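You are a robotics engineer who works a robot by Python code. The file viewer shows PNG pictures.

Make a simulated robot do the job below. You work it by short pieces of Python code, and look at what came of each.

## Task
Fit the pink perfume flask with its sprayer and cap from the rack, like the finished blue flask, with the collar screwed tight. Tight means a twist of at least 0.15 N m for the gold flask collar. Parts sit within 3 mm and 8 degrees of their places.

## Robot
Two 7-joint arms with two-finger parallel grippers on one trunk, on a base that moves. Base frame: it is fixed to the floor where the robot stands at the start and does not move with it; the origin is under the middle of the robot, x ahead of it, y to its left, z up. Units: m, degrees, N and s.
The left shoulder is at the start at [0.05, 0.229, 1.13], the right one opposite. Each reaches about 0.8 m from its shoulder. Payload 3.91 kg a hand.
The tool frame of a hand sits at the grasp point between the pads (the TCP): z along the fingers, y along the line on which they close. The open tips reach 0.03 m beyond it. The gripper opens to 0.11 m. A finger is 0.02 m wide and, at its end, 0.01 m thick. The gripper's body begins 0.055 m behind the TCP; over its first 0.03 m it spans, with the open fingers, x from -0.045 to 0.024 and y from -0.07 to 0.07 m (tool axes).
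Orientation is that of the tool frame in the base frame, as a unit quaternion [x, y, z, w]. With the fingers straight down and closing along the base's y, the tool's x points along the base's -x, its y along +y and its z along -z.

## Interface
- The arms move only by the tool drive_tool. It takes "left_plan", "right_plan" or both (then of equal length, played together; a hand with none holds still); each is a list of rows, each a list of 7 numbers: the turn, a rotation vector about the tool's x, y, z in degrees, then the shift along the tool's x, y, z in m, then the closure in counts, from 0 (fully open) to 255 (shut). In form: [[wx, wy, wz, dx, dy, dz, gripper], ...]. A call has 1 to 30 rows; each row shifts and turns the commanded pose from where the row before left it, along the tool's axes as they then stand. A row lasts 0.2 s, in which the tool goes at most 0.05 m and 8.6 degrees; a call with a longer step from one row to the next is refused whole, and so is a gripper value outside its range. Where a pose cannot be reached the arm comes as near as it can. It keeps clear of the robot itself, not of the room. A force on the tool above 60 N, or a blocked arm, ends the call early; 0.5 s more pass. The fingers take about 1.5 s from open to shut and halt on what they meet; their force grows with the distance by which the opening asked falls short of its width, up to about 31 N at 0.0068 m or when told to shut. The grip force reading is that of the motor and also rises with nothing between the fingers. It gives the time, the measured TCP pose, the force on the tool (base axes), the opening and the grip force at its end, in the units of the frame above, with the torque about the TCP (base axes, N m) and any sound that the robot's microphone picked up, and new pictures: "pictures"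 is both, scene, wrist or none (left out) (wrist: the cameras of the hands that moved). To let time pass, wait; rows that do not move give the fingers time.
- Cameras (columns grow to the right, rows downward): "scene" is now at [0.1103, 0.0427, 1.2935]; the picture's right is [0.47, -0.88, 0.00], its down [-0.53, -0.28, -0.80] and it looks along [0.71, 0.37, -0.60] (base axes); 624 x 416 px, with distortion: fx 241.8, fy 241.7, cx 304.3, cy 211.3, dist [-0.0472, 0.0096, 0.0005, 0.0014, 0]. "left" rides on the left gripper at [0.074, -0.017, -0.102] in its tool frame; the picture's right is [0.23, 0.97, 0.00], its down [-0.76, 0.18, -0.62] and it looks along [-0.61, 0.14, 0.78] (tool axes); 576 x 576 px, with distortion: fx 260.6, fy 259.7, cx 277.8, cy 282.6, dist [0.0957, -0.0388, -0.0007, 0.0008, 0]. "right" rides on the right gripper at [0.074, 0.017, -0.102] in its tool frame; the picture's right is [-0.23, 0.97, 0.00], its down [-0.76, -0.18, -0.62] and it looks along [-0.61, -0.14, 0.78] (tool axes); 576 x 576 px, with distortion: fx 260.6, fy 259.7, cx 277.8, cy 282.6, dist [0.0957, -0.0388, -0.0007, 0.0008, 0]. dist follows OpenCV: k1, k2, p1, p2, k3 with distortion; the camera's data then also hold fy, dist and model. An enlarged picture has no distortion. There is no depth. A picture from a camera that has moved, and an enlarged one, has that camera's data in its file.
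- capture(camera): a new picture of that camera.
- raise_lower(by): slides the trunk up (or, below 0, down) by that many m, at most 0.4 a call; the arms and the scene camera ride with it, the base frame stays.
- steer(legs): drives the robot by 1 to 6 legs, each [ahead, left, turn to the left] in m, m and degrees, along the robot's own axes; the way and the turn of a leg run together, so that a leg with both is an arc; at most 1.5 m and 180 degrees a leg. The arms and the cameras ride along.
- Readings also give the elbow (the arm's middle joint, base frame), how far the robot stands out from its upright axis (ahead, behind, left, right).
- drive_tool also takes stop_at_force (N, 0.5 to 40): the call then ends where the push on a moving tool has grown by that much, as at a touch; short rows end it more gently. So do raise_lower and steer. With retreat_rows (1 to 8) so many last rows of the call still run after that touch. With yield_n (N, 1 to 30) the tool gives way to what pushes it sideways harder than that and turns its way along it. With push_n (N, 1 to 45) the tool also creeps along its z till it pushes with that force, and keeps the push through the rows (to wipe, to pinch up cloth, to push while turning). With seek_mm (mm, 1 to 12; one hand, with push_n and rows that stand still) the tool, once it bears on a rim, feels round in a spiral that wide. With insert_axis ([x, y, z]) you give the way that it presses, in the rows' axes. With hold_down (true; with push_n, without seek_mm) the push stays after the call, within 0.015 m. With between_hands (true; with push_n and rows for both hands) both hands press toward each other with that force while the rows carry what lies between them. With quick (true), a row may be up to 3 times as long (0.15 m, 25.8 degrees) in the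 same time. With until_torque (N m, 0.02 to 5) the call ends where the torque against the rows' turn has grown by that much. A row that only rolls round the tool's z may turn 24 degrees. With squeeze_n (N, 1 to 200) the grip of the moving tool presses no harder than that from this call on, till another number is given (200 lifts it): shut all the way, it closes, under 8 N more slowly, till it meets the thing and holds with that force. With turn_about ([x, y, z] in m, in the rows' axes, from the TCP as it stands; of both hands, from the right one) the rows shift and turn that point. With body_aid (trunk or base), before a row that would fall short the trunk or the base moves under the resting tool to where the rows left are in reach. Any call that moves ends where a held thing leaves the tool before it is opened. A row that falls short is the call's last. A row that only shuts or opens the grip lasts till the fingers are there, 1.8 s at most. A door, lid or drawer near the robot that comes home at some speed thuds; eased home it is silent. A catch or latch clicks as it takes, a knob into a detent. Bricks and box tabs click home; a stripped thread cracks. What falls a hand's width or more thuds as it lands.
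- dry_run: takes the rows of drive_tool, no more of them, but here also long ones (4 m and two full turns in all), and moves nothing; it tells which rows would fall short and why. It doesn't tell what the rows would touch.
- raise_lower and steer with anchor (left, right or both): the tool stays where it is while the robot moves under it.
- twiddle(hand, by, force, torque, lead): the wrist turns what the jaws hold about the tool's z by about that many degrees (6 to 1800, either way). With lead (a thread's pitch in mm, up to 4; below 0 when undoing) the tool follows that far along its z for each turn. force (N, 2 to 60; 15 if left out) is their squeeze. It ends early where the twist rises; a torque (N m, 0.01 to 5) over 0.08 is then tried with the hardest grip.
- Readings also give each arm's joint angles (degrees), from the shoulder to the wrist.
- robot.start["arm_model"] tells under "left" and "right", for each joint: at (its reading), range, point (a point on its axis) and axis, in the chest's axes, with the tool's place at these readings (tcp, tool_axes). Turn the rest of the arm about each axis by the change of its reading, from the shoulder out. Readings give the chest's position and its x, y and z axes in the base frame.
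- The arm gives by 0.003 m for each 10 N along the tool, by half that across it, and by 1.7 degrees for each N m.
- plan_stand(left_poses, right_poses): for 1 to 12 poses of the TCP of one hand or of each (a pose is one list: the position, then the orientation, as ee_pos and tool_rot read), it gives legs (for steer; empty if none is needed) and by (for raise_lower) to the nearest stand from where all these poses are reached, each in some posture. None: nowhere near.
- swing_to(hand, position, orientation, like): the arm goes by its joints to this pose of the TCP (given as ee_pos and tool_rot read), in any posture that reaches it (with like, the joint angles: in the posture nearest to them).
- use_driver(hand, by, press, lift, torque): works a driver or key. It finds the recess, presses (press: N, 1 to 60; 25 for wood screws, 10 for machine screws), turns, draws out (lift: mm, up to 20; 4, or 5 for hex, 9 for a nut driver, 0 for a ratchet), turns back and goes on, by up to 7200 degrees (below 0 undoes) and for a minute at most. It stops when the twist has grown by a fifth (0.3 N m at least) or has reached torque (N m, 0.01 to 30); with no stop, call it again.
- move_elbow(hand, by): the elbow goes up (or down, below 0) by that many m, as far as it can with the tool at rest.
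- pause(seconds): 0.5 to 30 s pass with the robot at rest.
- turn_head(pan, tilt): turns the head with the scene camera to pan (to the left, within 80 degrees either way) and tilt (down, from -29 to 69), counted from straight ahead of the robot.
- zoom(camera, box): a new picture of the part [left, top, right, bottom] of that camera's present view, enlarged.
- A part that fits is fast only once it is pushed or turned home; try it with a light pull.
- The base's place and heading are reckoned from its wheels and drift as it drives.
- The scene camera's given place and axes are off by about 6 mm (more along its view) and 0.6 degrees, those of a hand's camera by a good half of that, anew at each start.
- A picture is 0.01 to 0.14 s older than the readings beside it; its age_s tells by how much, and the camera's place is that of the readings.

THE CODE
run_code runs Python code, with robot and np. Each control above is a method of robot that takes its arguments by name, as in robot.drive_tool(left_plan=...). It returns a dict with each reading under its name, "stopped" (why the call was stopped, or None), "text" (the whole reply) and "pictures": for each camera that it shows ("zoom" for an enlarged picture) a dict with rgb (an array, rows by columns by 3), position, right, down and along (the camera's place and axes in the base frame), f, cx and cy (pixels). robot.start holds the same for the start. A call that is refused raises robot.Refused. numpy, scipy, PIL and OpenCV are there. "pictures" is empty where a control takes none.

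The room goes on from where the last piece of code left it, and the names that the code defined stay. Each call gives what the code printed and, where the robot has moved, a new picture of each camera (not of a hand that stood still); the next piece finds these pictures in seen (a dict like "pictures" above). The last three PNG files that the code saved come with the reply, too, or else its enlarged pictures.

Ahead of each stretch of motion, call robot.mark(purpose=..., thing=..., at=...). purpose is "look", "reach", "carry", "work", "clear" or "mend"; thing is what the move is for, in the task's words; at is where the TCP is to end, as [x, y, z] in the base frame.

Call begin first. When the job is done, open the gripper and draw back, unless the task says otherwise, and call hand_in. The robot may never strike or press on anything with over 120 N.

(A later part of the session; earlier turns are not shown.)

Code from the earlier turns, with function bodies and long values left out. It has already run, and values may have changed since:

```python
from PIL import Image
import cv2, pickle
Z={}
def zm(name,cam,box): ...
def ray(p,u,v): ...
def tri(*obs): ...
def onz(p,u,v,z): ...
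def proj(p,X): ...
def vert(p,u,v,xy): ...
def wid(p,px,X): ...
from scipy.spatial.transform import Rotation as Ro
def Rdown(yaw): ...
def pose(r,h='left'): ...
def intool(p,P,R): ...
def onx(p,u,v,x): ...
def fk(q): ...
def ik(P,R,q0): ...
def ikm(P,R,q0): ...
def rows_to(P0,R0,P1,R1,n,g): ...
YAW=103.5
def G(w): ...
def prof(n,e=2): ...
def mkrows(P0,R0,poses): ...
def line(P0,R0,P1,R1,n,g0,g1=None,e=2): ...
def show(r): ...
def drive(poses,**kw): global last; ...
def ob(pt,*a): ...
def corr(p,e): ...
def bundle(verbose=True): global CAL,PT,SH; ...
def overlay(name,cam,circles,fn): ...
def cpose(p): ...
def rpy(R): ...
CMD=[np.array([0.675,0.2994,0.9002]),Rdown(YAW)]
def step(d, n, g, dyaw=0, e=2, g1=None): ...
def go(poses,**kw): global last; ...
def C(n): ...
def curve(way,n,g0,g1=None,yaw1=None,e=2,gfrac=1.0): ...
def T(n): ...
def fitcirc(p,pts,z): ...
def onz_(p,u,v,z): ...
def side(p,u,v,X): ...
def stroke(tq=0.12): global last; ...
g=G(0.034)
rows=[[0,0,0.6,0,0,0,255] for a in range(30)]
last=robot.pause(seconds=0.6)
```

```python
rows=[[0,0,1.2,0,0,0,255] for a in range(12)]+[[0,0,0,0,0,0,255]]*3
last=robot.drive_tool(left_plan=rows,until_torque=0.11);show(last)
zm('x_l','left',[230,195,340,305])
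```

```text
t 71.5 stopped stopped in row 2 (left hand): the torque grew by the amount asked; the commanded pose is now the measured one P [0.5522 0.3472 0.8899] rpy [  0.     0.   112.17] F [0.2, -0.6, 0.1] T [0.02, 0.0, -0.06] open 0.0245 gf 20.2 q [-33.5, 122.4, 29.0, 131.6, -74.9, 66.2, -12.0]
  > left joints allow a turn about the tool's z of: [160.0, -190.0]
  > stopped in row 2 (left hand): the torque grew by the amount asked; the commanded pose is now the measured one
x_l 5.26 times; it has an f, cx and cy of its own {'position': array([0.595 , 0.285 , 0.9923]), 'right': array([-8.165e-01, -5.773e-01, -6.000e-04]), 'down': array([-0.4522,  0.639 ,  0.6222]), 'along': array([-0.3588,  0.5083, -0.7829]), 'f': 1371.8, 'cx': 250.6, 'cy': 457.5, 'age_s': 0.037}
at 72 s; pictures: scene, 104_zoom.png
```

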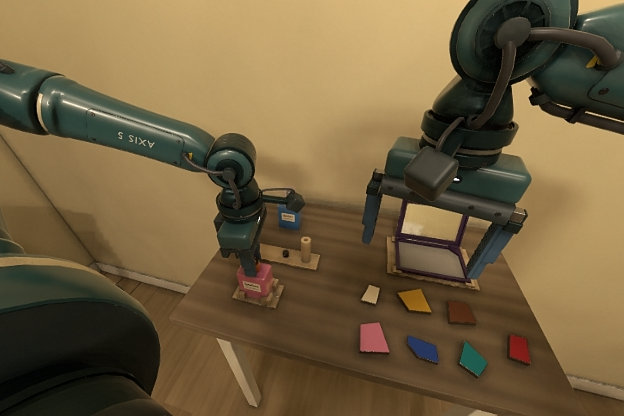

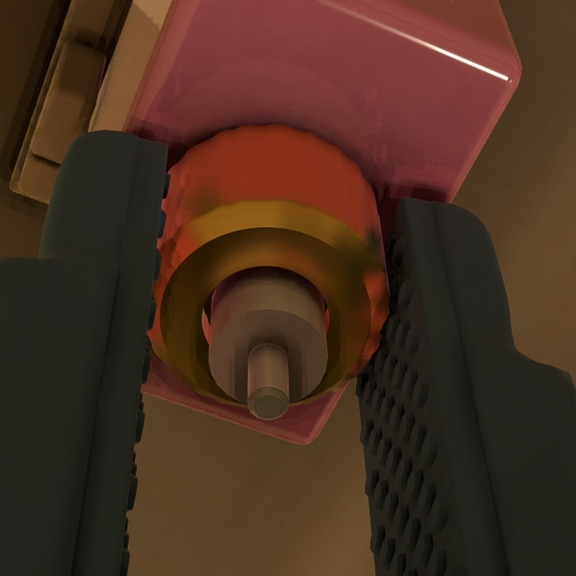

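```python
rows=[[0,0,1.0,0,0,0,255] for a in range(12)]+[[0,0,0,0,0,0,255]]*4
last=robot.drive_tool(left_plan=rows,until_torque=0.34);show(last)
zm('y_l','left',[230,195,340,305])
```

```text
t 72.9 stopped stopped in row 4 (left hand): the torque grew by the amount asked; the commanded pose is now the measured one P [0.5522 0.3473 0.8899] rpy [-7.0000e-02  9.0000e-02  1.0938e+02] F [-0.5, 0.0, 0.1] T [0.02, 0.03, -0.04] open 0.0245 gf 20.4 q [-33.6, 122.3, 29.1, 131.6, -74.9, 66.3, -14.8]
  > left joints allow a turn about the tool's z of: [160.0, -200.0]
  > stopped in row 4 (left hand): the torque grew by the amount asked; the commanded pose is now the measured one
y_l 5.26 times; it has an f, cx and cy of its own {'position': array([0.5928, 0.2835, 0.9928]), 'right': array([-0.8427, -0.5384, -0.0011]), 'down': array([-0.4226,  0.6603,  0.6208]), 'along': array([-0.3335,  0.5237, -0.784 ]), 'f': 1371.8, 'cx': 250.6, 'cy': 457.5, 'age_s': 0.018}
at 73 s; pictures: scene, 107_zoom.png
```

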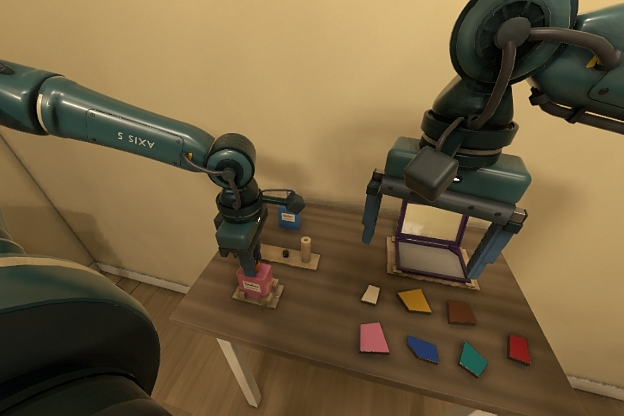

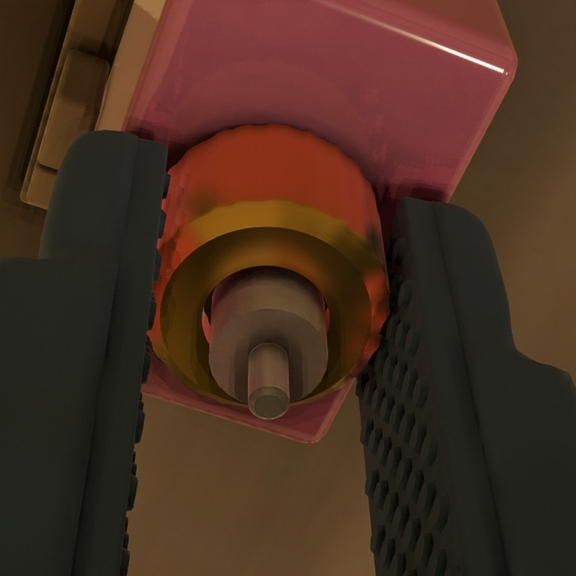

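```python
print('dot',tri((C('a_s'),356,193),(C('a_l'),221,354),(C('a_r'),212,246)),tri((C('a_s'),362,173),(C('a_l'),221,373),(C('a_r'),220,277)))
CMD[0]=np.array([0.5515,0.347,0.8902]);CMD[1]=Rdown(109.4)
robot.mark(purpose="clear",thing="gold collar",at=[0.5515,0.347,0.93])
go([(CMD[0],CMD[1],G(0.036))])
robot.mark(purpose="reach",thing="black spray button",at=[0.664,0.3465,0.819])
go(curve([[0.5515,0.347,0.927],[0.58,0.347,0.942],[0.65,0.347,0.905],[0.664,0.3472,0.85]],12,G(0.036),G(0.028),yaw1=YAW))
zm('z_l','left',[230,175,340,285]);zm('z_s','scene',[220,225,290,295]);zm('z2_s','scene',[265,180,315,235])
```

```text
dot (array([0.6567, 0.3453, 0.7945]), [0.0003, 0.0005, 0.0007]) (array([0.6637, 0.3467, 0.7983]), [0.0005, 0.0009, 0.0006])
t 73.5 stopped None P [0.5522 0.3473 0.8899] rpy [-7.0000e-02  9.0000e-02  1.0938e+02] F [0.3, 0.2, 0.9] T [0.0, 0.0, -0.02] open 0.0354 gf 0.1 q [-33.6, 122.3, 29.1, 131.6, -74.9, 66.3, -14.8]
  > left joints allow a turn about the tool's z of: [160.0, -200.0]
  cmd [0.5515 0.347  0.8902] [  0.    0.  109.4]
t 76.4 stopped None P [0.663  0.3474 0.8508] rpy [-1.600e-01  2.000e-02  1.039e+02] F [-0.6, 0.0, -0.3] T [0.01, 0.01, 0.02] open 0.0279 gf 0.0 q [-52.4, 136.2, 35.1, 106.5, -69.2, 59.1, -32.1]
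  > left joints allow a turn about the tool's z of: [140.0, -210.0]
  cmd [0.664  0.3472 0.85  ] [  0.    0.  103.5]
z_l 5.26 times; it has an f, cx and cy of its own {'position': array([0.697 , 0.2791, 0.9543]), 'right': array([-0.8911, -0.4539, -0.0027]), 'down': array([-0.3562,  0.6958,  0.6237]), 'along': array([-0.2812,  0.5567, -0.7816]), 'f': 1369.5, 'cx': 250.7, 'cy': 561.0, 'age_s': 0.033}
z_s 5.83 times; it has an f, cx and cy of its own {'position': array([0.3277, 0.1224, 1.2241]), 'right': array([ 0.4638, -0.8859,  0.    ]), 'down': array([-0.5341, -0.2796, -0.7978]), 'along': array([ 0.7068,  0.3701, -0.6029]), 'f': 1408.5, 'cx': 602.4, 'cy': -79.9, 'age_s': 0.045}
z2_s 7.50 times; it has an f, cx and cy of its own {'position': array([0.3277, 0.1224, 1.2241]), 'right': array([ 0.4638, -0.8859,  0.    ]), 'down': array([-0.5341, -0.2796, -0.7978]), 'along': array([ 0.7068,  0.3701, -0.6029]), 'f': 1813.5, 'cx': 419.4, 'cy': 235.3, 'age_s': 0.045}
at 76 s; pictures: scene, left, 111_zoom.png, 112_zoom.png, 113_zoom.png
```

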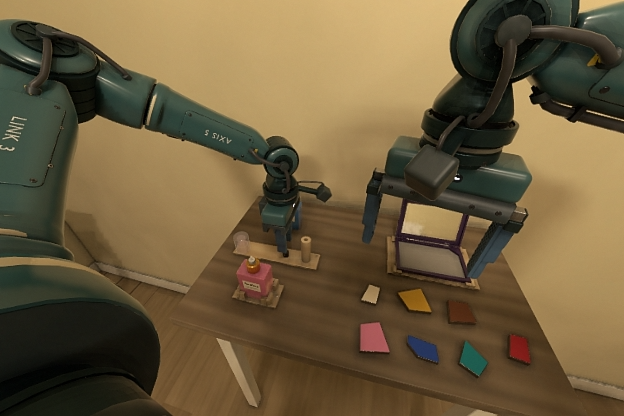

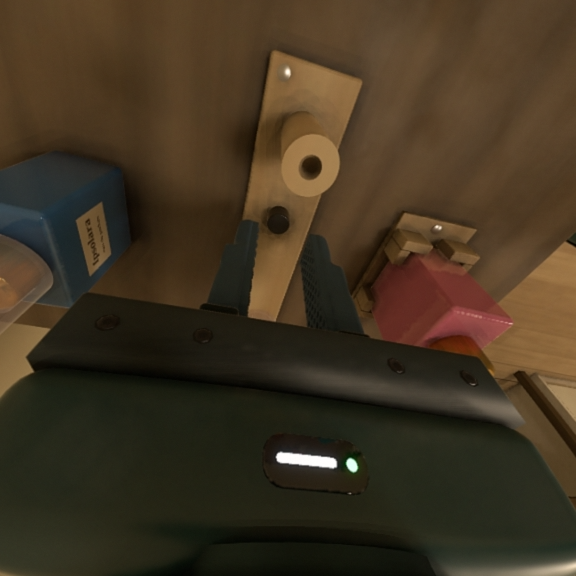

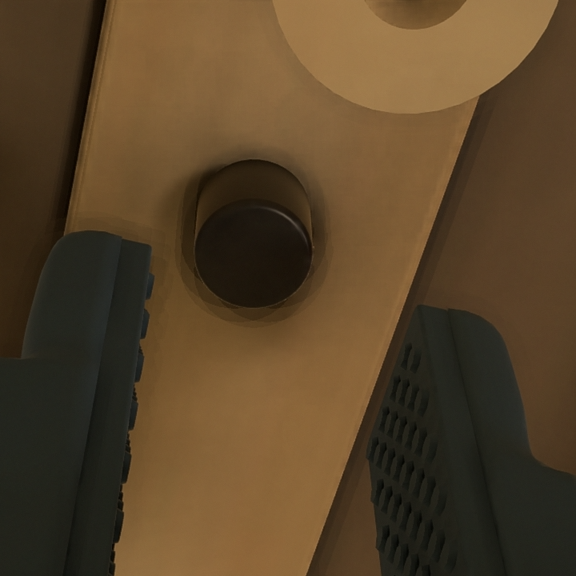

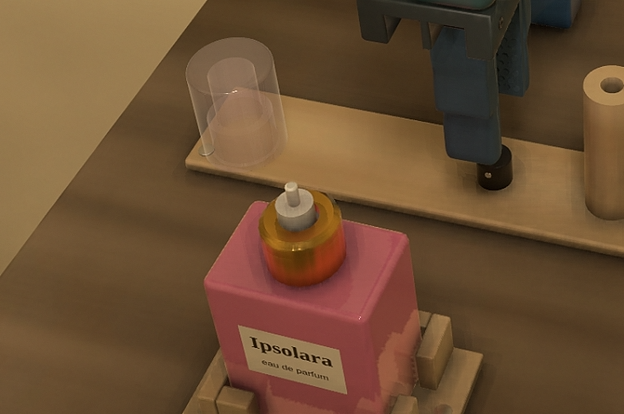

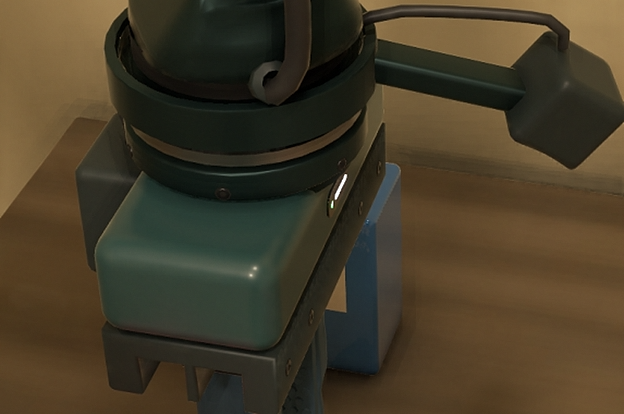

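```python
q=T('z_l');Pz,Rz=cpose(Z['z_l']);print(Pz.round(4),rpy(Rz))
for z in(.052,.053,.0545):print(z,fitcirc(q,[(195,255),(314,253),(254,199),(254,308)],z))
print('bottom edge',onz(q,254,159,.065))
def az(a,b): d=np.array(a)-b;return round(float(np.degrees(np.arctan2(d[1],d[0]))),1)
print('flask now',az(onz(C('z_s'),207,281,.855),onz(C('z_s'),361,320,.855)),'before',az(onz(C('g_s'),205,341,.855),onz(C('g_s'),362,379,.855)))
print('label now',az(vert(C('z_s'),238,326,[.531,.361]),vert(C('z_s'),341,351,[.539,.328])))
print('blue edge',az(onz(C('e_s'),165,212,.851),onz(C('e_s'),255,227,.851)),az(onz(C('e_s'),170,306,.779),onz(C('e_s'),262,320,.779)))
# blue: nozzle dot direction
bl=onz(C('e_s'),216,143,.8895);print('blue btn',bl, 'shoulder',onz(C('e_s'),165,212,.851))
def dotaz(p,uc,ud,v,rad_px):
    o,d=ray(p,uc,v);return round(float(np.degrees(np.arctan2(d[1],d[0]))+np.degrees(np.arcsin((ud-uc)/rad_px))),1)
print('blue dot',dotaz(C('e_s'),216,212,154,13),dotaz(C('s1'),261,255,117,19),'rack dot',dotaz(C('m_s'),494,487.7,174,18.5))
print('stem',tri((C('z_s'),291,186),(C('y_l'),268,403)),'collar',tri((C('z_s'),299,219),(C('y_l'),266,316)))
```

```text
[0.6625 0.3475 0.8523] [-1.3000e-01 -1.0000e-01  1.0397e+02]
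0.052 (array([ 0.95, -1.57]), 14.75)
0.053 (array([ 0.47, -1.46]), 14.84)
0.0545 (array([-0.24, -1.3 ]), 14.98)
bottom edge [ 0.0078 -0.0033  0.065 ]
flask now 101.1 before 101.8
label now 105.5
blue edge 101.8 104.6
blue btn [0.7777 0.3994 0.8895] shoulder [0.7525 0.4202 0.851 ]
blue dot 13.8 9.8 rack dot 14.0
stem (array([0.5514, 0.3483, 0.8888]), [0.0001, 0.0001]) collar (array([0.5517, 0.348 , 0.8733]), [0.0002, 0.0002])
at 76 s; pictures: none, as the robot has not moved
```

```python
go(step([0.0014,0.0,-0.032],4,G(0.028),e=1,g1=G(0.023)))
zm('aa_l','left',[230,195,340,305])
q=T('aa_l');print(cpose(Z['aa_l'])[0].round(4))
```

```text
t 77.8 stopped None P [0.6653 0.3466 0.8198] rpy [-1.600e-01  2.000e-02  1.039e+02] F [-1.1, -0.3, -0.5] T [-0.02, -0.03, 0.0] open 0.0228 gf 0.1 q [-56.7, 137.5, 33.9, 105.2, -71.4, 54.8, -31.3]
  > left joints allow a turn about the tool's z of: [140.0, -210.0]
  cmd [0.6654 0.3472 0.818 ] [  0.    0.  103.5]
aa_l 5.26 times; it has an f, cx and cy of its own {'position': array([0.6997, 0.2787, 0.9206]), 'right': array([-0.8912, -0.4537, -0.0018]), 'down': array([-0.356 ,  0.6968,  0.6227]), 'along': array([-0.2812,  0.5556, -0.7825]), 'f': 1371.8, 'cx': 250.6, 'cy': 457.5, 'age_s': 0.043}
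[0.6652 0.3469 0.8185]
at 78 s; pictures: scene, left, 116_zoom.png
```

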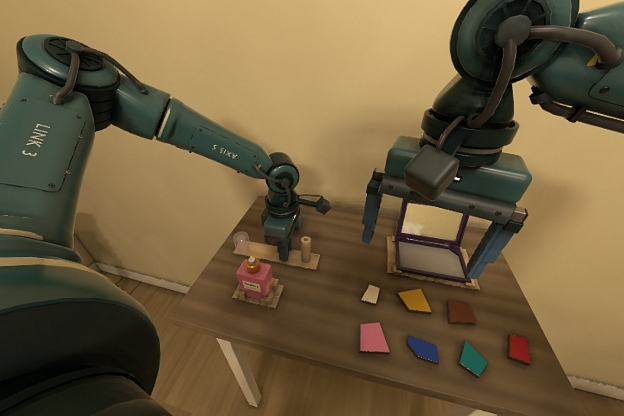

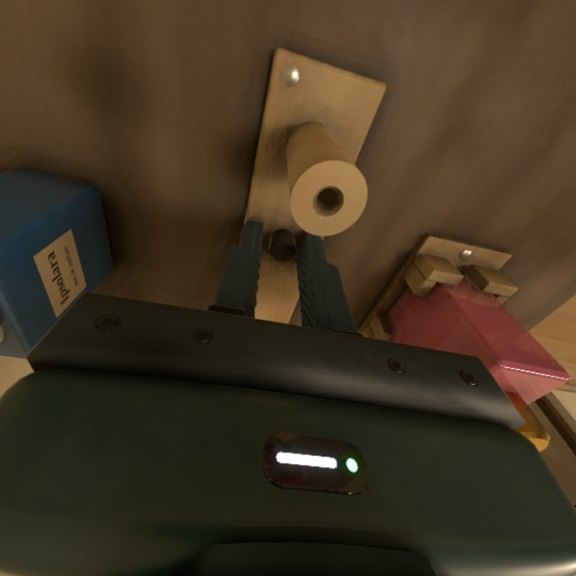

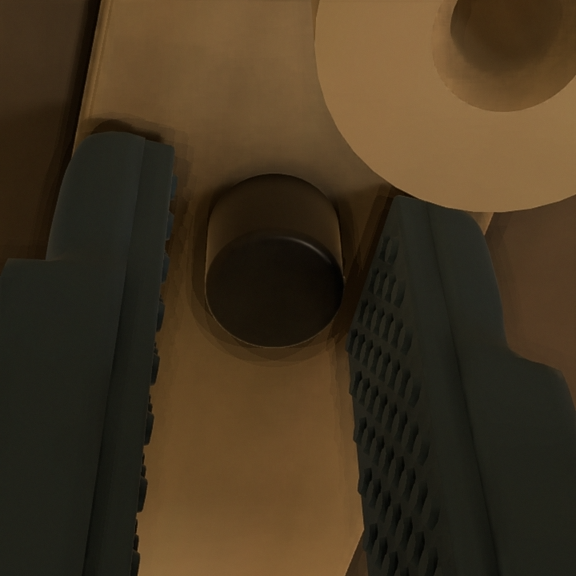

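```python
for z in(.0195,.0208,.022):print(z,fitcirc(q,[(206,288),(343,286),(274,229),(274,347)],z))
P=CMD[0]+CMD[1].apply([0,0.0007,0])
go([(P,CMD[1],G(0.019)),(P,CMD[1],255)],squeeze_n=20)
zm('ab_l','left',[230,195,340,305])
if 0.011<last['left_opening']<0.017:
    robot.mark(purpose="carry",thing="black spray button onto the pump's stem",at=[0.5515,0.3478,0.916])
    go(curve([CMD[0]+[0,0,0.03],[0.648,0.3475,0.90],[0.59,0.3478,0.938],[0.5518,0.348,0.931]],11,255,yaw1=YAW-0.8))
    zm('ac_l','left',[235,195,335,295]);zm('ac_s','scene',[220,220,290,290])
```

```text
0.0195 (array([1.38, 0.62]), 14.49)
0.0208 (array([0.6 , 0.82]), 14.64)
0.022 (array([-0.11,  1.  ]), 14.78)
t 78.8 stopped None P [0.6645 0.3474 0.8187] rpy [-9.000e-02 -7.000e-02  1.039e+02] F [0.1, -0.4, -0.5] T [0.0, 0.02, -0.02] open 0.0142 gf 16.5 q [-56.5, 137.5, 33.9, 105.5, -71.4, 54.9, -31.2]
  > left joints allow a turn about the tool's z of: [140.0, -210.0]
  cmd [0.6647 0.347  0.818 ] [  0.    0.  103.5]
ab_l 5.26 times; it has an f, cx and cy of its own {'position': array([0.6978, 0.2781, 0.9214]), 'right': array([-0.8918, -0.4525, -0.001 ]), 'down': array([-0.3543,  0.697 ,  0.6236]), 'along': array([-0.2815,  0.5564, -0.7818]), 'f': 1371.8, 'cx': 250.6, 'cy': 457.5, 'age_s': 0.039}
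t 81.5 stopped None P [0.552  0.3492 0.932 ] rpy [  0.2    0.3  102.75] F [0.1, -0.7, 1.2] T [-0.02, 0.01, -0.04] open 0.0142 gf 15.9 q [-28.3, 120.9, 32.3, 130.3, -68.7, 73.0, -24.1]
  > left joints allow a turn about the tool's z of: [150.0, -210.0]
  cmd [0.5518 0.348  0.931 ] [  0.    0.  102.7]
ac_l 5.78 times; it has an f, cx and cy of its own {'position': array([0.585 , 0.2802, 1.0348]), 'right': array([-0.9003, -0.4352,  0.0023]), 'down': array([-0.3399,  0.7065,  0.6208]), 'along': array([-0.2719,  0.5581, -0.7839]), 'f': 1507.1, 'cx': 246.7, 'cy': 503.2, 'age_s': 0.044}
ac_s 5.84 times; it has an f, cx and cy of its own {'position': array([0.3279, 0.1224, 1.2261]), 'right': array([ 0.4638, -0.8859,  0.    ]), 'down': array([-0.5342, -0.2796, -0.7978]), 'along': array([ 0.7068,  0.37  , -0.603 ]), 'f': 1412.0, 'cx': 602.8, 'cy': -51.0, 'age_s': 0.023}
at 81 s; pictures: scene, left, 119_zoom.png, 121_zoom.png, 122_zoom.png
```

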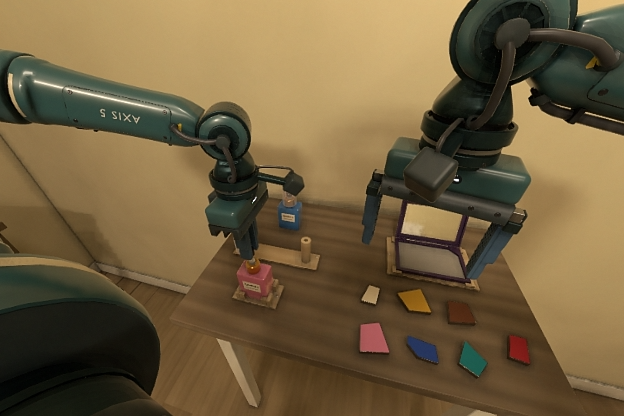

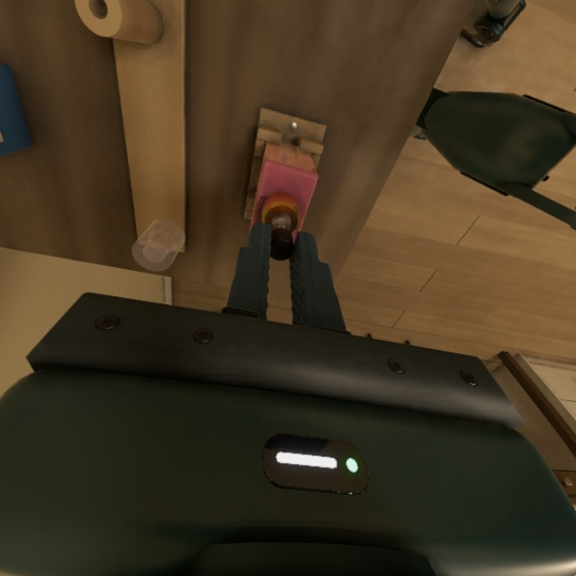

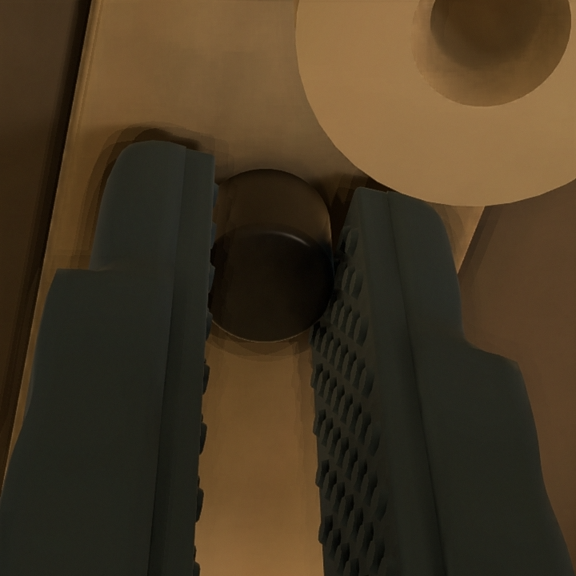

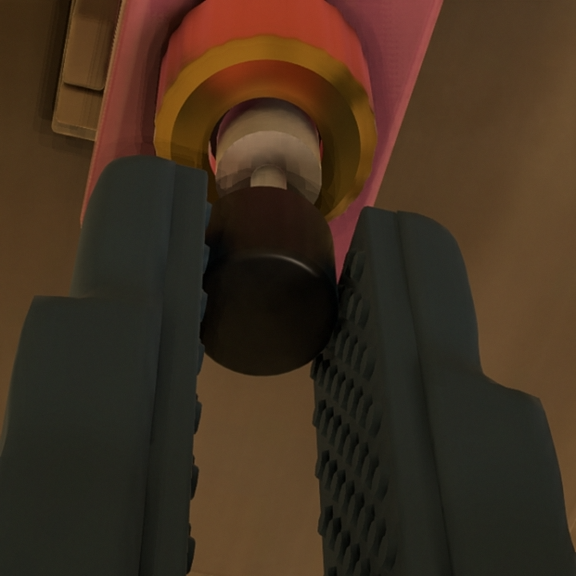

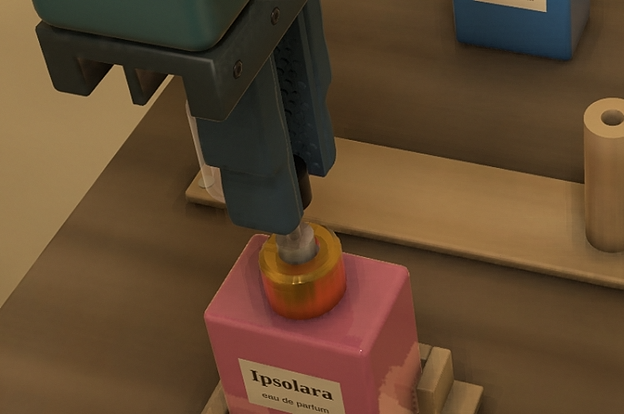

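```python
q=T('ac_l');Pa,Ra=cpose(Z['ac_l']);print(Pa.round(4),rpy(Ra))
print('btn',fitcirc(T('ab_l'),[(268,225),(268,342),(336,283)],.0208),fitcirc(q,[(268,251),(268,375),(341,312),(206,345)],.0208),onz(q,268,186,.0328))
for dz in(-.001,0,.001):
    print(dz,'body',fitcirc(q,[(216,178),(321,180),(268,131),(232,144),(304,145)],.0508+dz),'collar',fitcirc(q,[(170,145),(362,148),(266,60),(198,86),(334,87)],.0585+dz),'stem',onz(q,251,178,.0495+dz),onz(q,286,178,.0495+dz))
s=C('ac_s');X=[.5515,.3478]
print('btn right edge',side(s,310,192,X)-.0073,side(s,307,172,X)-.0073,'body L/R',side(s,277,240,X),side(s,315,238,X),'collar',side(s,260,262,X),side(s,344,270,X))
```

```text
[0.5516 0.3487 0.9325] [1.0000e-01 1.7000e-01 1.0278e+02]
btn (array([0.99, 0.01]), 14.47) (array([0.96, 0.29]), 14.02) [ 0.0084 -0.0015  0.0328]
-0.001 body (array([0.79, 0.45]), 11.76) collar (array([0.41, 0.3 ]), 22.3) stem [ 0.0013 -0.0016  0.0485] [0.0022 0.0022 0.0485]
0 body (array([0.31, 0.58]), 11.84) collar (array([-0.06,  0.42]), 22.44) stem [ 0.0008 -0.0015  0.0495] [0.0017 0.0023 0.0495]
0.001 body (array([-0.17,  0.7 ]), 11.91) collar (array([-0.52,  0.53]), 22.58) stem [ 0.0003 -0.0014  0.0505] [0.0012 0.0024 0.0505]
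btn right edge -0.0004409636001284278 -0.0002582476806986169 body L/R -0.00580078782694395 0.005838872183544443 collar -0.012306306762870468 0.01312439435272619
at 81 s; pictures: none, as the robot has not moved
```

```python
zm('ad_s','scene',[240,243,264,273])
def overlay2(name,p,circles,fn,gam=0.6,sc=1):
    im=(255*(Z[name]['rgb']/255.)**gam).astype(np.uint8);im=np.ascontiguousarray(im)
    for c,R,rad,col in circles:
        a=np.linspace(0,2*np.pi,28,endpoint=False);X=np.array(c)+R.apply(np.stack([rad*np.cos(a),rad*np.sin(a),0*a],1))
        for u,v in proj(p,X):cv2.circle(im,(int(round(u)),int(round(v))),1,col,-1)
    Image.fromarray(im).save(fn)
I=Ro.identity()
overlay2('ad_s',C('ad_s'),[([.5515,.3478,.8815],I,.0059,(255,0,0)),([.5515,.3478,.8995],I,.0073,(0,255,0)),([.5515,.3478,.9115],I,.0073,(0,255,255))],'ad.png')
overlay2('ac_l',T('ac_l'),[([.001,0,.0208],I,.0073,(0,255,255)),([.001,0,.0328],I,.0073,(0,255,0)),([.001,0,.0503],I,.0059,(255,0,0)),([.001,0,.0578],I,.011,(255,0,255))],'ac.png')
```

```text
ad_s 13.64 times; it has an f, cx and cy of its own {'position': array([0.3279, 0.1224, 1.2261]), 'right': array([ 0.4638, -0.8859,  0.    ]), 'down': array([-0.5342, -0.2796, -0.7978]), 'along': array([ 0.7068,  0.37  , -0.603 ]), 'f': 3298.7, 'cx': 1029.7, 'cy': -434.2, 'age_s': 0.023}
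at 81 s; pictures: ad.png, ac.png
```

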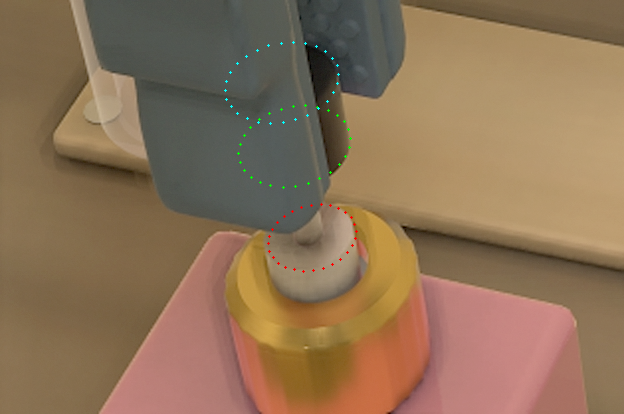

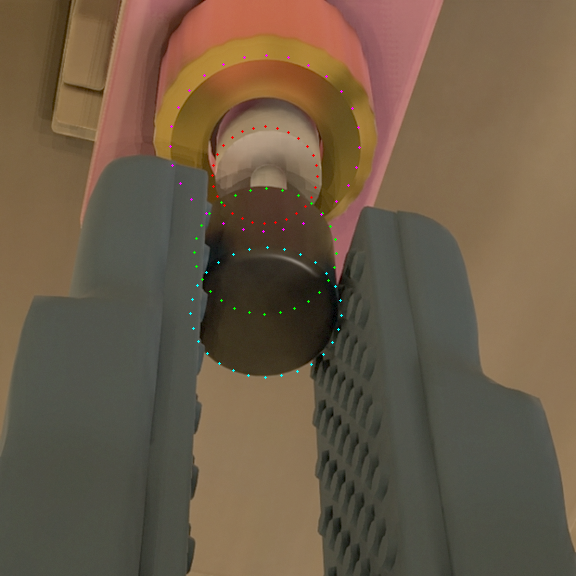

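```python
go(curve([CMD[0]+[-0.0003,-0.0001,-0.005],CMD[0]+[-0.0003,-0.0001,-0.018]],7,255,e=0),stop_at_force=4)
zm('ae_l','left',[235,195,335,295]);zm('ae_s','scene',[240,243,264,273]);print(cpose(Z['ae_l'])[0].round(4))
```

```text
t 83.1 stopped stopped in row 6 (left hand): the force on the tool changed by as much as was asked; the commanded pose now lies on the row's line, as far along as the tool got P [0.5495 0.349  0.9216] rpy [  0.13   0.39 102.75] F [-0.5, -1.2, -0.8] T [-0.01, -0.01, 0.0] open 0.0142 gf 16.2 q [-29.4, 120.7, 31.3, 130.9, -70.3, 71.5, -23.6]
  > left joints allow a turn about the tool's z of: [150.0, -210.0]
  > stopped in row 6 (left hand): the force on the tool changed by as much as was asked; the commanded pose now lies on the row's line, as far along as the tool got
  cmd [0.5495 0.349  0.9216] [  0.13   0.39 102.75]
ae_l 5.78 times; it has an f, cx and cy of its own {'position': array([0.5836, 0.2811, 1.0247]), 'right': array([-0.8992, -0.4374,  0.0018]), 'down': array([-0.3416,  0.7047,  0.6219]), 'along': array([-0.2733,  0.5586, -0.7831]), 'f': 1507.1, 'cx': 246.7, 'cy': 503.2, 'age_s': 0.021}
ae_s 13.64 times; it has an f, cx and cy of its own {'position': array([0.3279, 0.1224, 1.2259]), 'right': array([ 4.638e-01, -8.859e-01, -1.000e-04]), 'down': array([-0.5342, -0.2796, -0.7978]), 'along': array([ 0.7067,  0.3701, -0.603 ]), 'f': 3298.7, 'cx': 1029.7, 'cy': -434.2, 'age_s': 0.033}
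[0.5501 0.3497 0.9225]
at 83 s; pictures: scene, left, 126_zoom.png, 127_zoom.png
```

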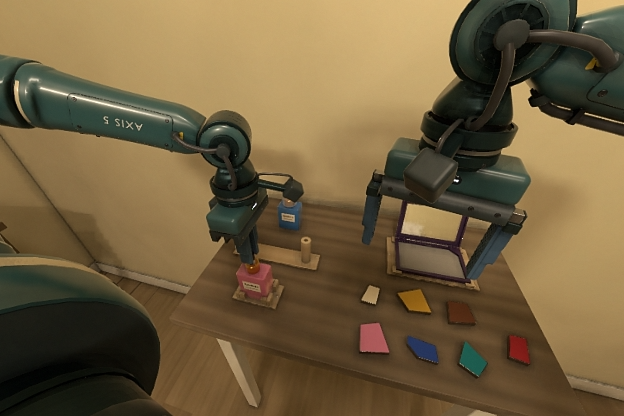

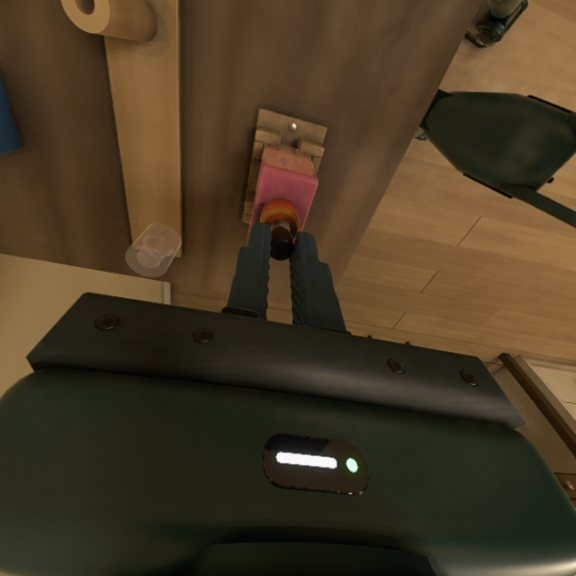

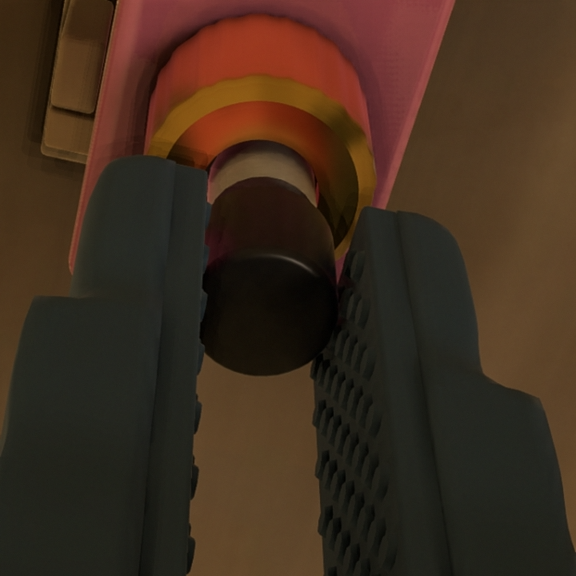

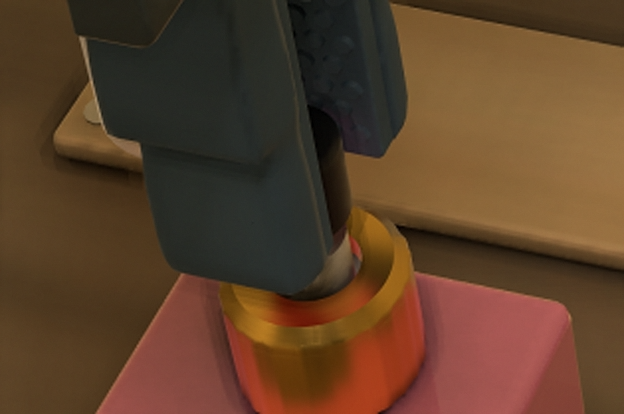

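```python
robot.mark(purpose="work",thing="black spray button, press onto the stem",at=[0.551,0.348,0.916])
last=robot.drive_tool(left_plan=[[0,0,0,0,0,0,255]]*5,push_n=13,seek_mm=2,squeeze_n=25);show(last)
zm('af_l','left',[235,195,335,295]);zm('af_s','scene',[240,243,264,273]);print(cpose(Z['af_l'])[0].round(4))
```

```text
t 86.0 stopped stopped in row 5 (left hand): it sank and bears again, or is held from two sides; the commanded pose is now the measured one P [0.5509 0.3485 0.917 ] rpy [ -0.14   0.18 102.75] F [-0.7, -0.3, 2.5] T [0.02, 0.01, 0.01] open 0.0137 gf 31.1 q [-30.0, 121.0, 31.0, 131.1, -71.2, 70.5, -23.2]
  > left joints allow a turn about the tool's z of: [150.0, -210.0]
  > the left tool went since the first touch: [0.0002, 0.0, -0.0035]
  > heard: snap
  > stopped in row 5 (left hand): it sank and bears again, or is held from two sides; the commanded pose is now the measured one
af_l 5.78 times; it has an f, cx and cy of its own {'position': array([0.5833, 0.2793, 1.02  ]), 'right': array([-0.8998, -0.4362, -0.0027]), 'down': array([-0.3442,  0.7062,  0.6188]), 'along': array([-0.2681,  0.5577, -0.7855]), 'f': 1507.1, 'cx': 246.7, 'cy': 503.2, 'age_s': 0.038}
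af_s 13.64 times; it has an f, cx and cy of its own {'position': array([0.3274, 0.1223, 1.2259]), 'right': array([ 0.4638, -0.8859,  0.    ]), 'down': array([-0.5338, -0.2795, -0.798 ]), 'along': array([ 0.707 ,  0.3701, -0.6026]), 'f': 3298.7, 'cx': 1029.7, 'cy': -434.2, 'age_s': 0.017}
[0.5504 0.3478 0.9175]
at 86 s; pictures: scene, left, 130_zoom.png, 131_zoom.png
```

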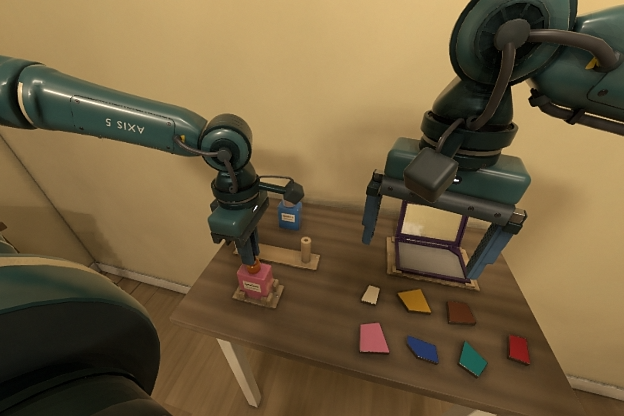

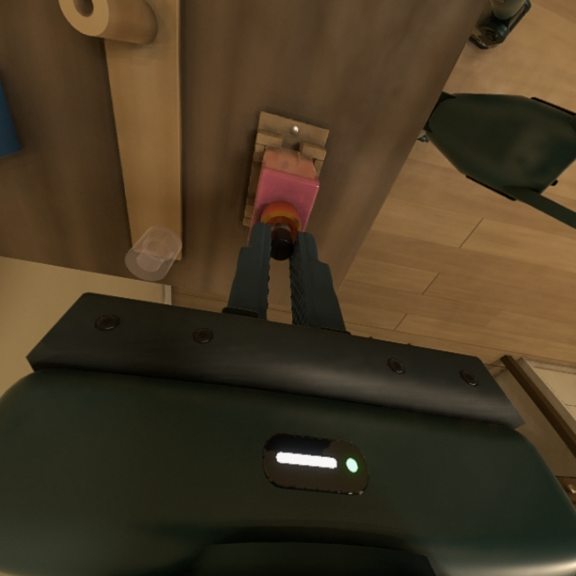

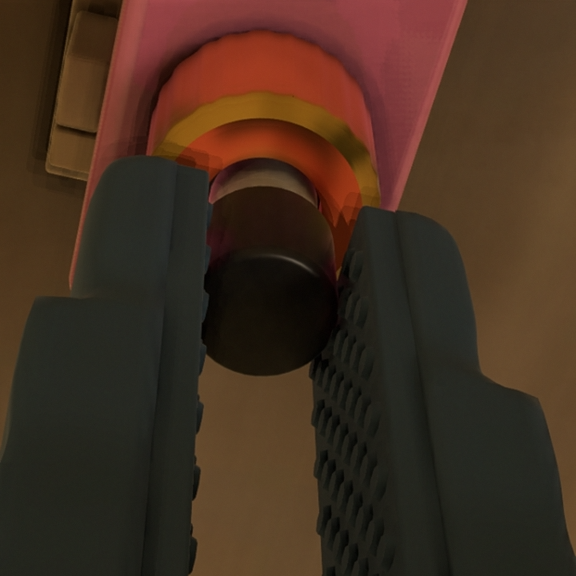

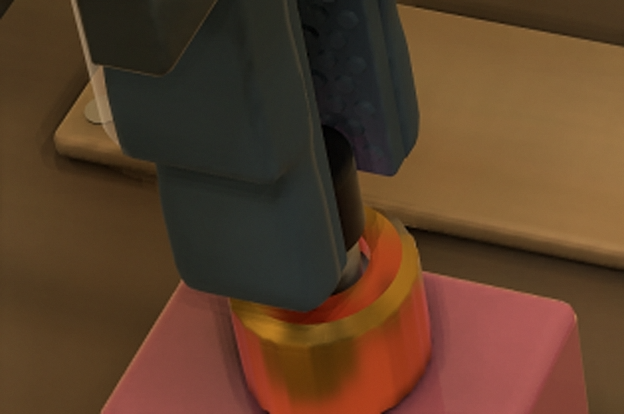

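```python
CMD[0]=np.array([0.5507,0.3481,0.9172]);CMD[1]=Rdown(102.75)
robot.mark(purpose="clear",thing="black spray button",at=[0.5507,0.3481,0.94])
go([(CMD[0],CMD[1],G(0.026))])
robot.mark(purpose="reach",thing="clear cap",at=[0.631,0.45,0.836])
go(curve([[0.5507,0.3481,0.938],[0.572,0.375,0.948],[0.62,0.436,0.918],[0.6315,0.4505,0.876]],10,G(0.026),G(0.052),yaw1=YAW,gfrac=0.7))
zm('ag_l','left',[225,175,345,295]);zm('ag_s','scene',[230,235,275,290]);zm('ah_s','scene',[267,180,312,235])
```

```text
t 86.6 stopped None P [0.5514 0.3483 0.9164] rpy [ -0.14   0.18 102.75] F [0.0, 0.5, 0.9] T [-0.02, 0.0, 0.0] open 0.026 gf 0.1 q [-30.1, 121.0, 30.9, 131.2, -71.3, 70.3, -23.1]
  > left joints allow a turn about the tool's z of: [150.0, -210.0]
  cmd [0.5507 0.3481 0.9172] [  0.     0.   102.75]
t 89.0 stopped None P [0.6336 0.4509 0.8755] rpy [ -0.23   0.11 103.65] F [-0.7, -0.1, -0.3] T [0.0, 0.01, -0.02] open 0.0524 gf 0.0 q [-39.3, 118.2, 26.1, 107.9, -73.4, 68.1, -45.9]
  > left joints allow a turn about the tool's z of: [120.0, -230.0]
  cmd [0.6315 0.4505 0.876 ] [  0.    0.  103.5]
ag_l 4.83 times; it has an f, cx and cy of its own {'position': array([0.6658, 0.3828, 0.978 ]), 'right': array([-0.8925, -0.451 , -0.0025]), 'down': array([-0.3553,  0.6997,  0.6197]), 'along': array([-0.2778,  0.5541, -0.7848]), 'f': 1257.8, 'cx': 253.7, 'cy': 514.4, 'age_s': 0.045}
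ag_s 7.42 times; it has an f, cx and cy of its own {'position': array([0.3279, 0.1224, 1.226 ]), 'right': array([ 0.4638, -0.8859,  0.    ]), 'down': array([-0.5342, -0.2797, -0.7977]), 'along': array([ 0.7067,  0.37  , -0.603 ]), 'f': 1793.7, 'cx': 699.6, 'cy': -176.0, 'age_s': 0.024}
ah_s 7.51 times; it has an f, cx and cy of its own {'position': array([0.3279, 0.1224, 1.226 ]), 'right': array([ 0.4638, -0.8859,  0.    ]), 'down': array([-0.5342, -0.2797, -0.7977]), 'along': array([ 0.7067,  0.37  , -0.603 ]), 'f': 1816.4, 'cx': 423.6, 'cy': 235.6, 'age_s': 0.024}
at 89 s; pictures: scene, left, 135_zoom.png, 136_zoom.png, 137_zoom.png
```

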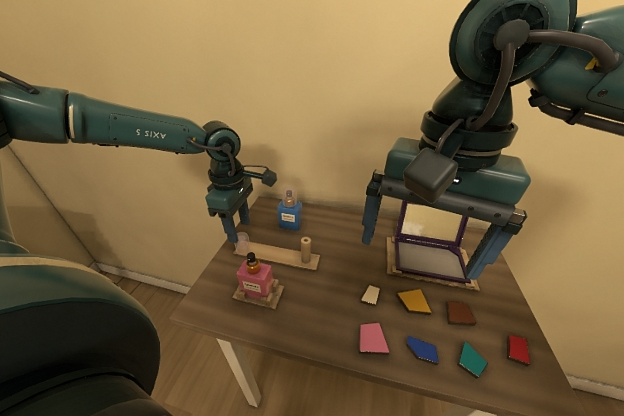

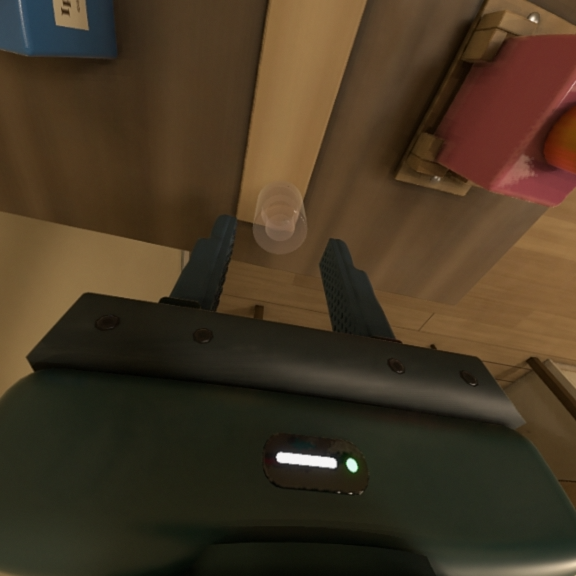

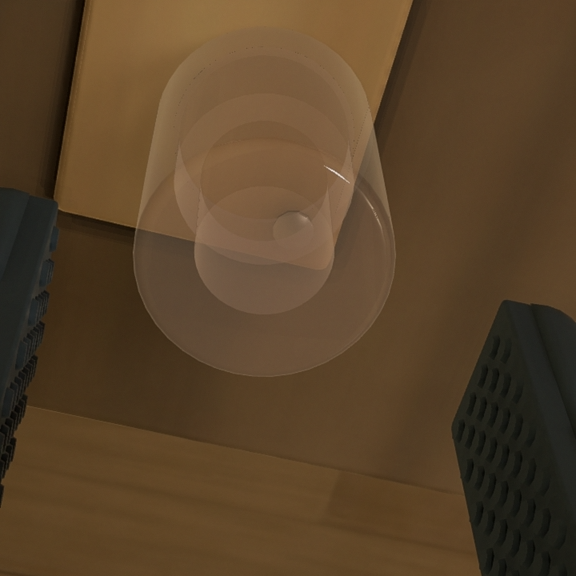

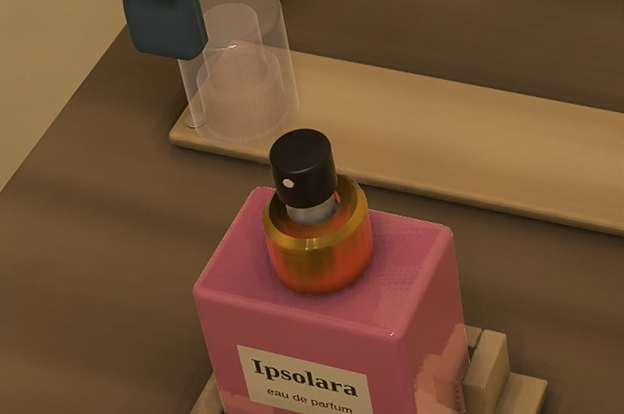

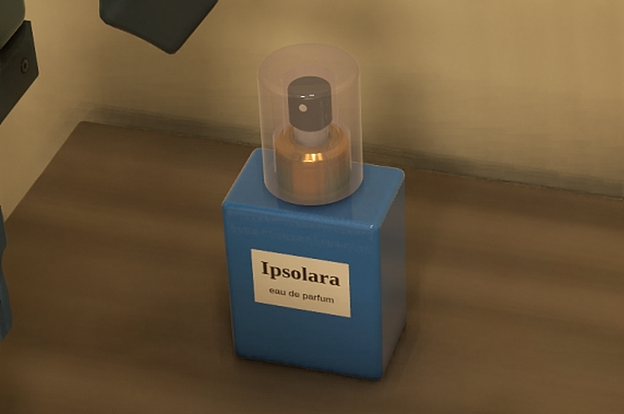

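```python
def stack(p,c1,c2,z,pts):
    c=(onz(p,*c1,z)+onz(p,*c2,z))/2;print('centre',c)
    for n,u,v in pts:X=vert(p,u,v,c[:2]);print(' ',n,round((X[2]-z)*1000,1),(X[:2]-c[:2]).round(4))
stack(C('ag_s'),(197,291),(451,229),.855,[('btn top',300,148),('dot',288,183),('collar top',315,211)])
stack(C('ah_s'),(225,205),(403,169),.850,[('btn top',309,87),('dot',303,108),('collar top',311,143),('cap top',308,70),('cap bottom',313,176)])
print('dot az',dotaz(C('ag_s'),305,288,183,31.5),dotaz(C('ah_s'),310,303,108,21.5),'flask',az(onz(C('ag_s'),197,291,.855),onz(C('ag_s'),392,333,.855)),az(onz(C('ah_s'),225,205,.85),onz(C('ah_s'),374,226,.85)))
q=T('ag_l');Pg,Rg=cpose(Z['ag_l']);print(Pg.round(4),rpy(Rg))
for z in(.043,.045,.047):print(z,fitcirc(q,[(134,255),(396,258),(265,376),(172,343),(358,343)],z))
for z in(.088,.09,.092):print(z,fitcirc(q,[(265,26),(160,105),(370,110),(200,47),(330,48)],z))
print(tri((C('ag_l'),265,258),(C('z_s'),230,65)))
```

```text
centre [0.5514  0.34665 0.855  ]
  btn top 42.2 [-0.0007  0.0007]
  dot 31.2 [-0.004   0.0038]
  collar top 18.9 [-0.0003  0.0002]
centre [0.77585 0.39765 0.85   ]
  btn top 41.8 [-0.0004  0.0005]
  dot 33.4 [-0.0016  0.0025]
  collar top 18.8 [-0.0005  0.0006]
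  cap top 48.6 [-0.0004  0.0005]
  cap bottom 4.7 [-0.0004  0.0005]
dot az 12.8 12.7 flask 103.3 104.2
[0.6317 0.4508 0.8756] [ -0.19   0.18 103.79]
0.043 (array([ 1.02, -0.52]), 34.02)
0.045 (array([ 0.01, -0.27]), 34.48)
0.047 (array([-1.  , -0.03]), 34.94)
0.088 (array([ 0.32, -0.4 ]), 34.02)
0.09 (array([-0.46, -0.21]), 34.37)
0.092 (array([-1.24, -0.02]), 34.73)
(array([0.6324, 0.4505, 0.8299]), [0.0004, 0.0004])
at 89 s; pictures: none, as the robot has not moved
```

```python
go(step([0.0002,0.0,-0.0415],4,G(0.052),e=1,g1=G(0.043)))
zm('ai_l','left',[225,195,345,315])
go([(CMD[0],CMD[1],255)],squeeze_n=22)
zm('aj_l','left',[225,195,345,315])
if 0.03<last['left_opening']<0.037:
    robot.mark(purpose="carry",thing="clear cap onto the pink flask",at=[0.5515,0.3478,0.9076])
    go(curve([CMD[0]+[0,0,0.035],[0.62,0.436,0.925],[0.58,0.385,0.963],[0.5513,0.3478,0.957]],11,255))
    zm('ak_l','left',[225,175,345,295]);zm('ak_s','scene',[222,222,277,287])
```

```text
t 90.4 stopped None P [0.6338 0.4492 0.834 ] rpy [-1.6000e-01  2.0000e-02  1.0365e+02] F [-0.8, 0.5, -0.7] T [0.0, 0.04, -0.03] open 0.0433 gf 0.0 q [-45.9, 119.1, 26.1, 107.5, -76.3, 62.3, -44.5]
  > left joints allow a turn about the tool's z of: [130.0, -230.0]
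  cmd [0.6317 0.4505 0.8345] [  0.    0.  103.5]
ai_l 4.82 times; it has an f, cx and cy of its own {'position': array([0.6671, 0.3827, 0.9369]), 'right': array([-8.916e-01, -4.529e-01, -6.000e-04]), 'down': array([-0.3552,  0.6985,  0.6212]), 'along': array([-0.281 ,  0.5541, -0.7836]), 'f': 1256.9, 'cx': 254.0, 'cy': 419.2, 'age_s': 0.039}
t 90.9 stopped None P [0.6338 0.4492 0.8339] rpy [-1.6000e-01  2.0000e-02  1.0365e+02] F [-0.6, 0.0, 0.1] T [-0.01, -0.01, -0.01] open 0.0344 gf 16.6 q [-46.0, 119.1, 26.1, 107.5, -76.4, 62.3, -44.5]
  > left joints allow a turn about the tool's z of: [130.0, -230.0]
  cmd [0.6317 0.4505 0.8345] [  0.    0.  103.5]
aj_l 4.82 times; it has an f, cx and cy of its own {'position': array([0.6671, 0.3827, 0.9368]), 'right': array([-8.915e-01, -4.531e-01, -5.000e-04]), 'down': array([-0.3553,  0.6984,  0.6213]), 'along': array([-0.2811,  0.5541, -0.7835]), 'f': 1256.9, 'cx': 254.0, 'cy': 419.2, 'age_s': 0.02}
t 93.5 stopped None P [0.5522 0.3478 0.9563] rpy [-1.6000e-01  2.0000e-02  1.0365e+02] F [0.5, 0.2, 0.1] T [-0.02, 0.01, 0.0] open 0.0343 gf 18.4 q [-24.5, 121.7, 33.0, 129.3, -64.6, 75.5, -24.5]
  > left joints allow a turn about the tool's z of: [150.0, -210.0]
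  cmd [0.5513 0.3478 0.957 ] [  0.    0.  103.5]
ak_l 4.83 times; it has an f, cx and cy of its own {'position': array([0.5842, 0.2784, 1.0588]), 'right': array([-8.924e-01, -4.512e-01, -8.000e-04]), 'down': array([-0.3539,  0.6987,  0.6218]), 'along': array([-0.2801,  0.5552, -0.7832]), 'f': 1257.8, 'cx': 253.7, 'cy': 514.4, 'age_s': 0.042}
ak_s 6.29 times; it has an f, cx and cy of its own {'position': array([0.3278, 0.1224, 1.2254]), 'right': array([ 0.4638, -0.8859,  0.    ]), 'down': array([-0.5341, -0.2797, -0.7978]), 'along': array([ 0.7068,  0.37  , -0.6029]), 'f': 1520.4, 'cx': 659.7, 'cy': -67.5, 'age_s': 0.021}
at 94 s; pictures: scene, left, 142_zoom.png, 144_zoom.png, 145_zoom.png
```

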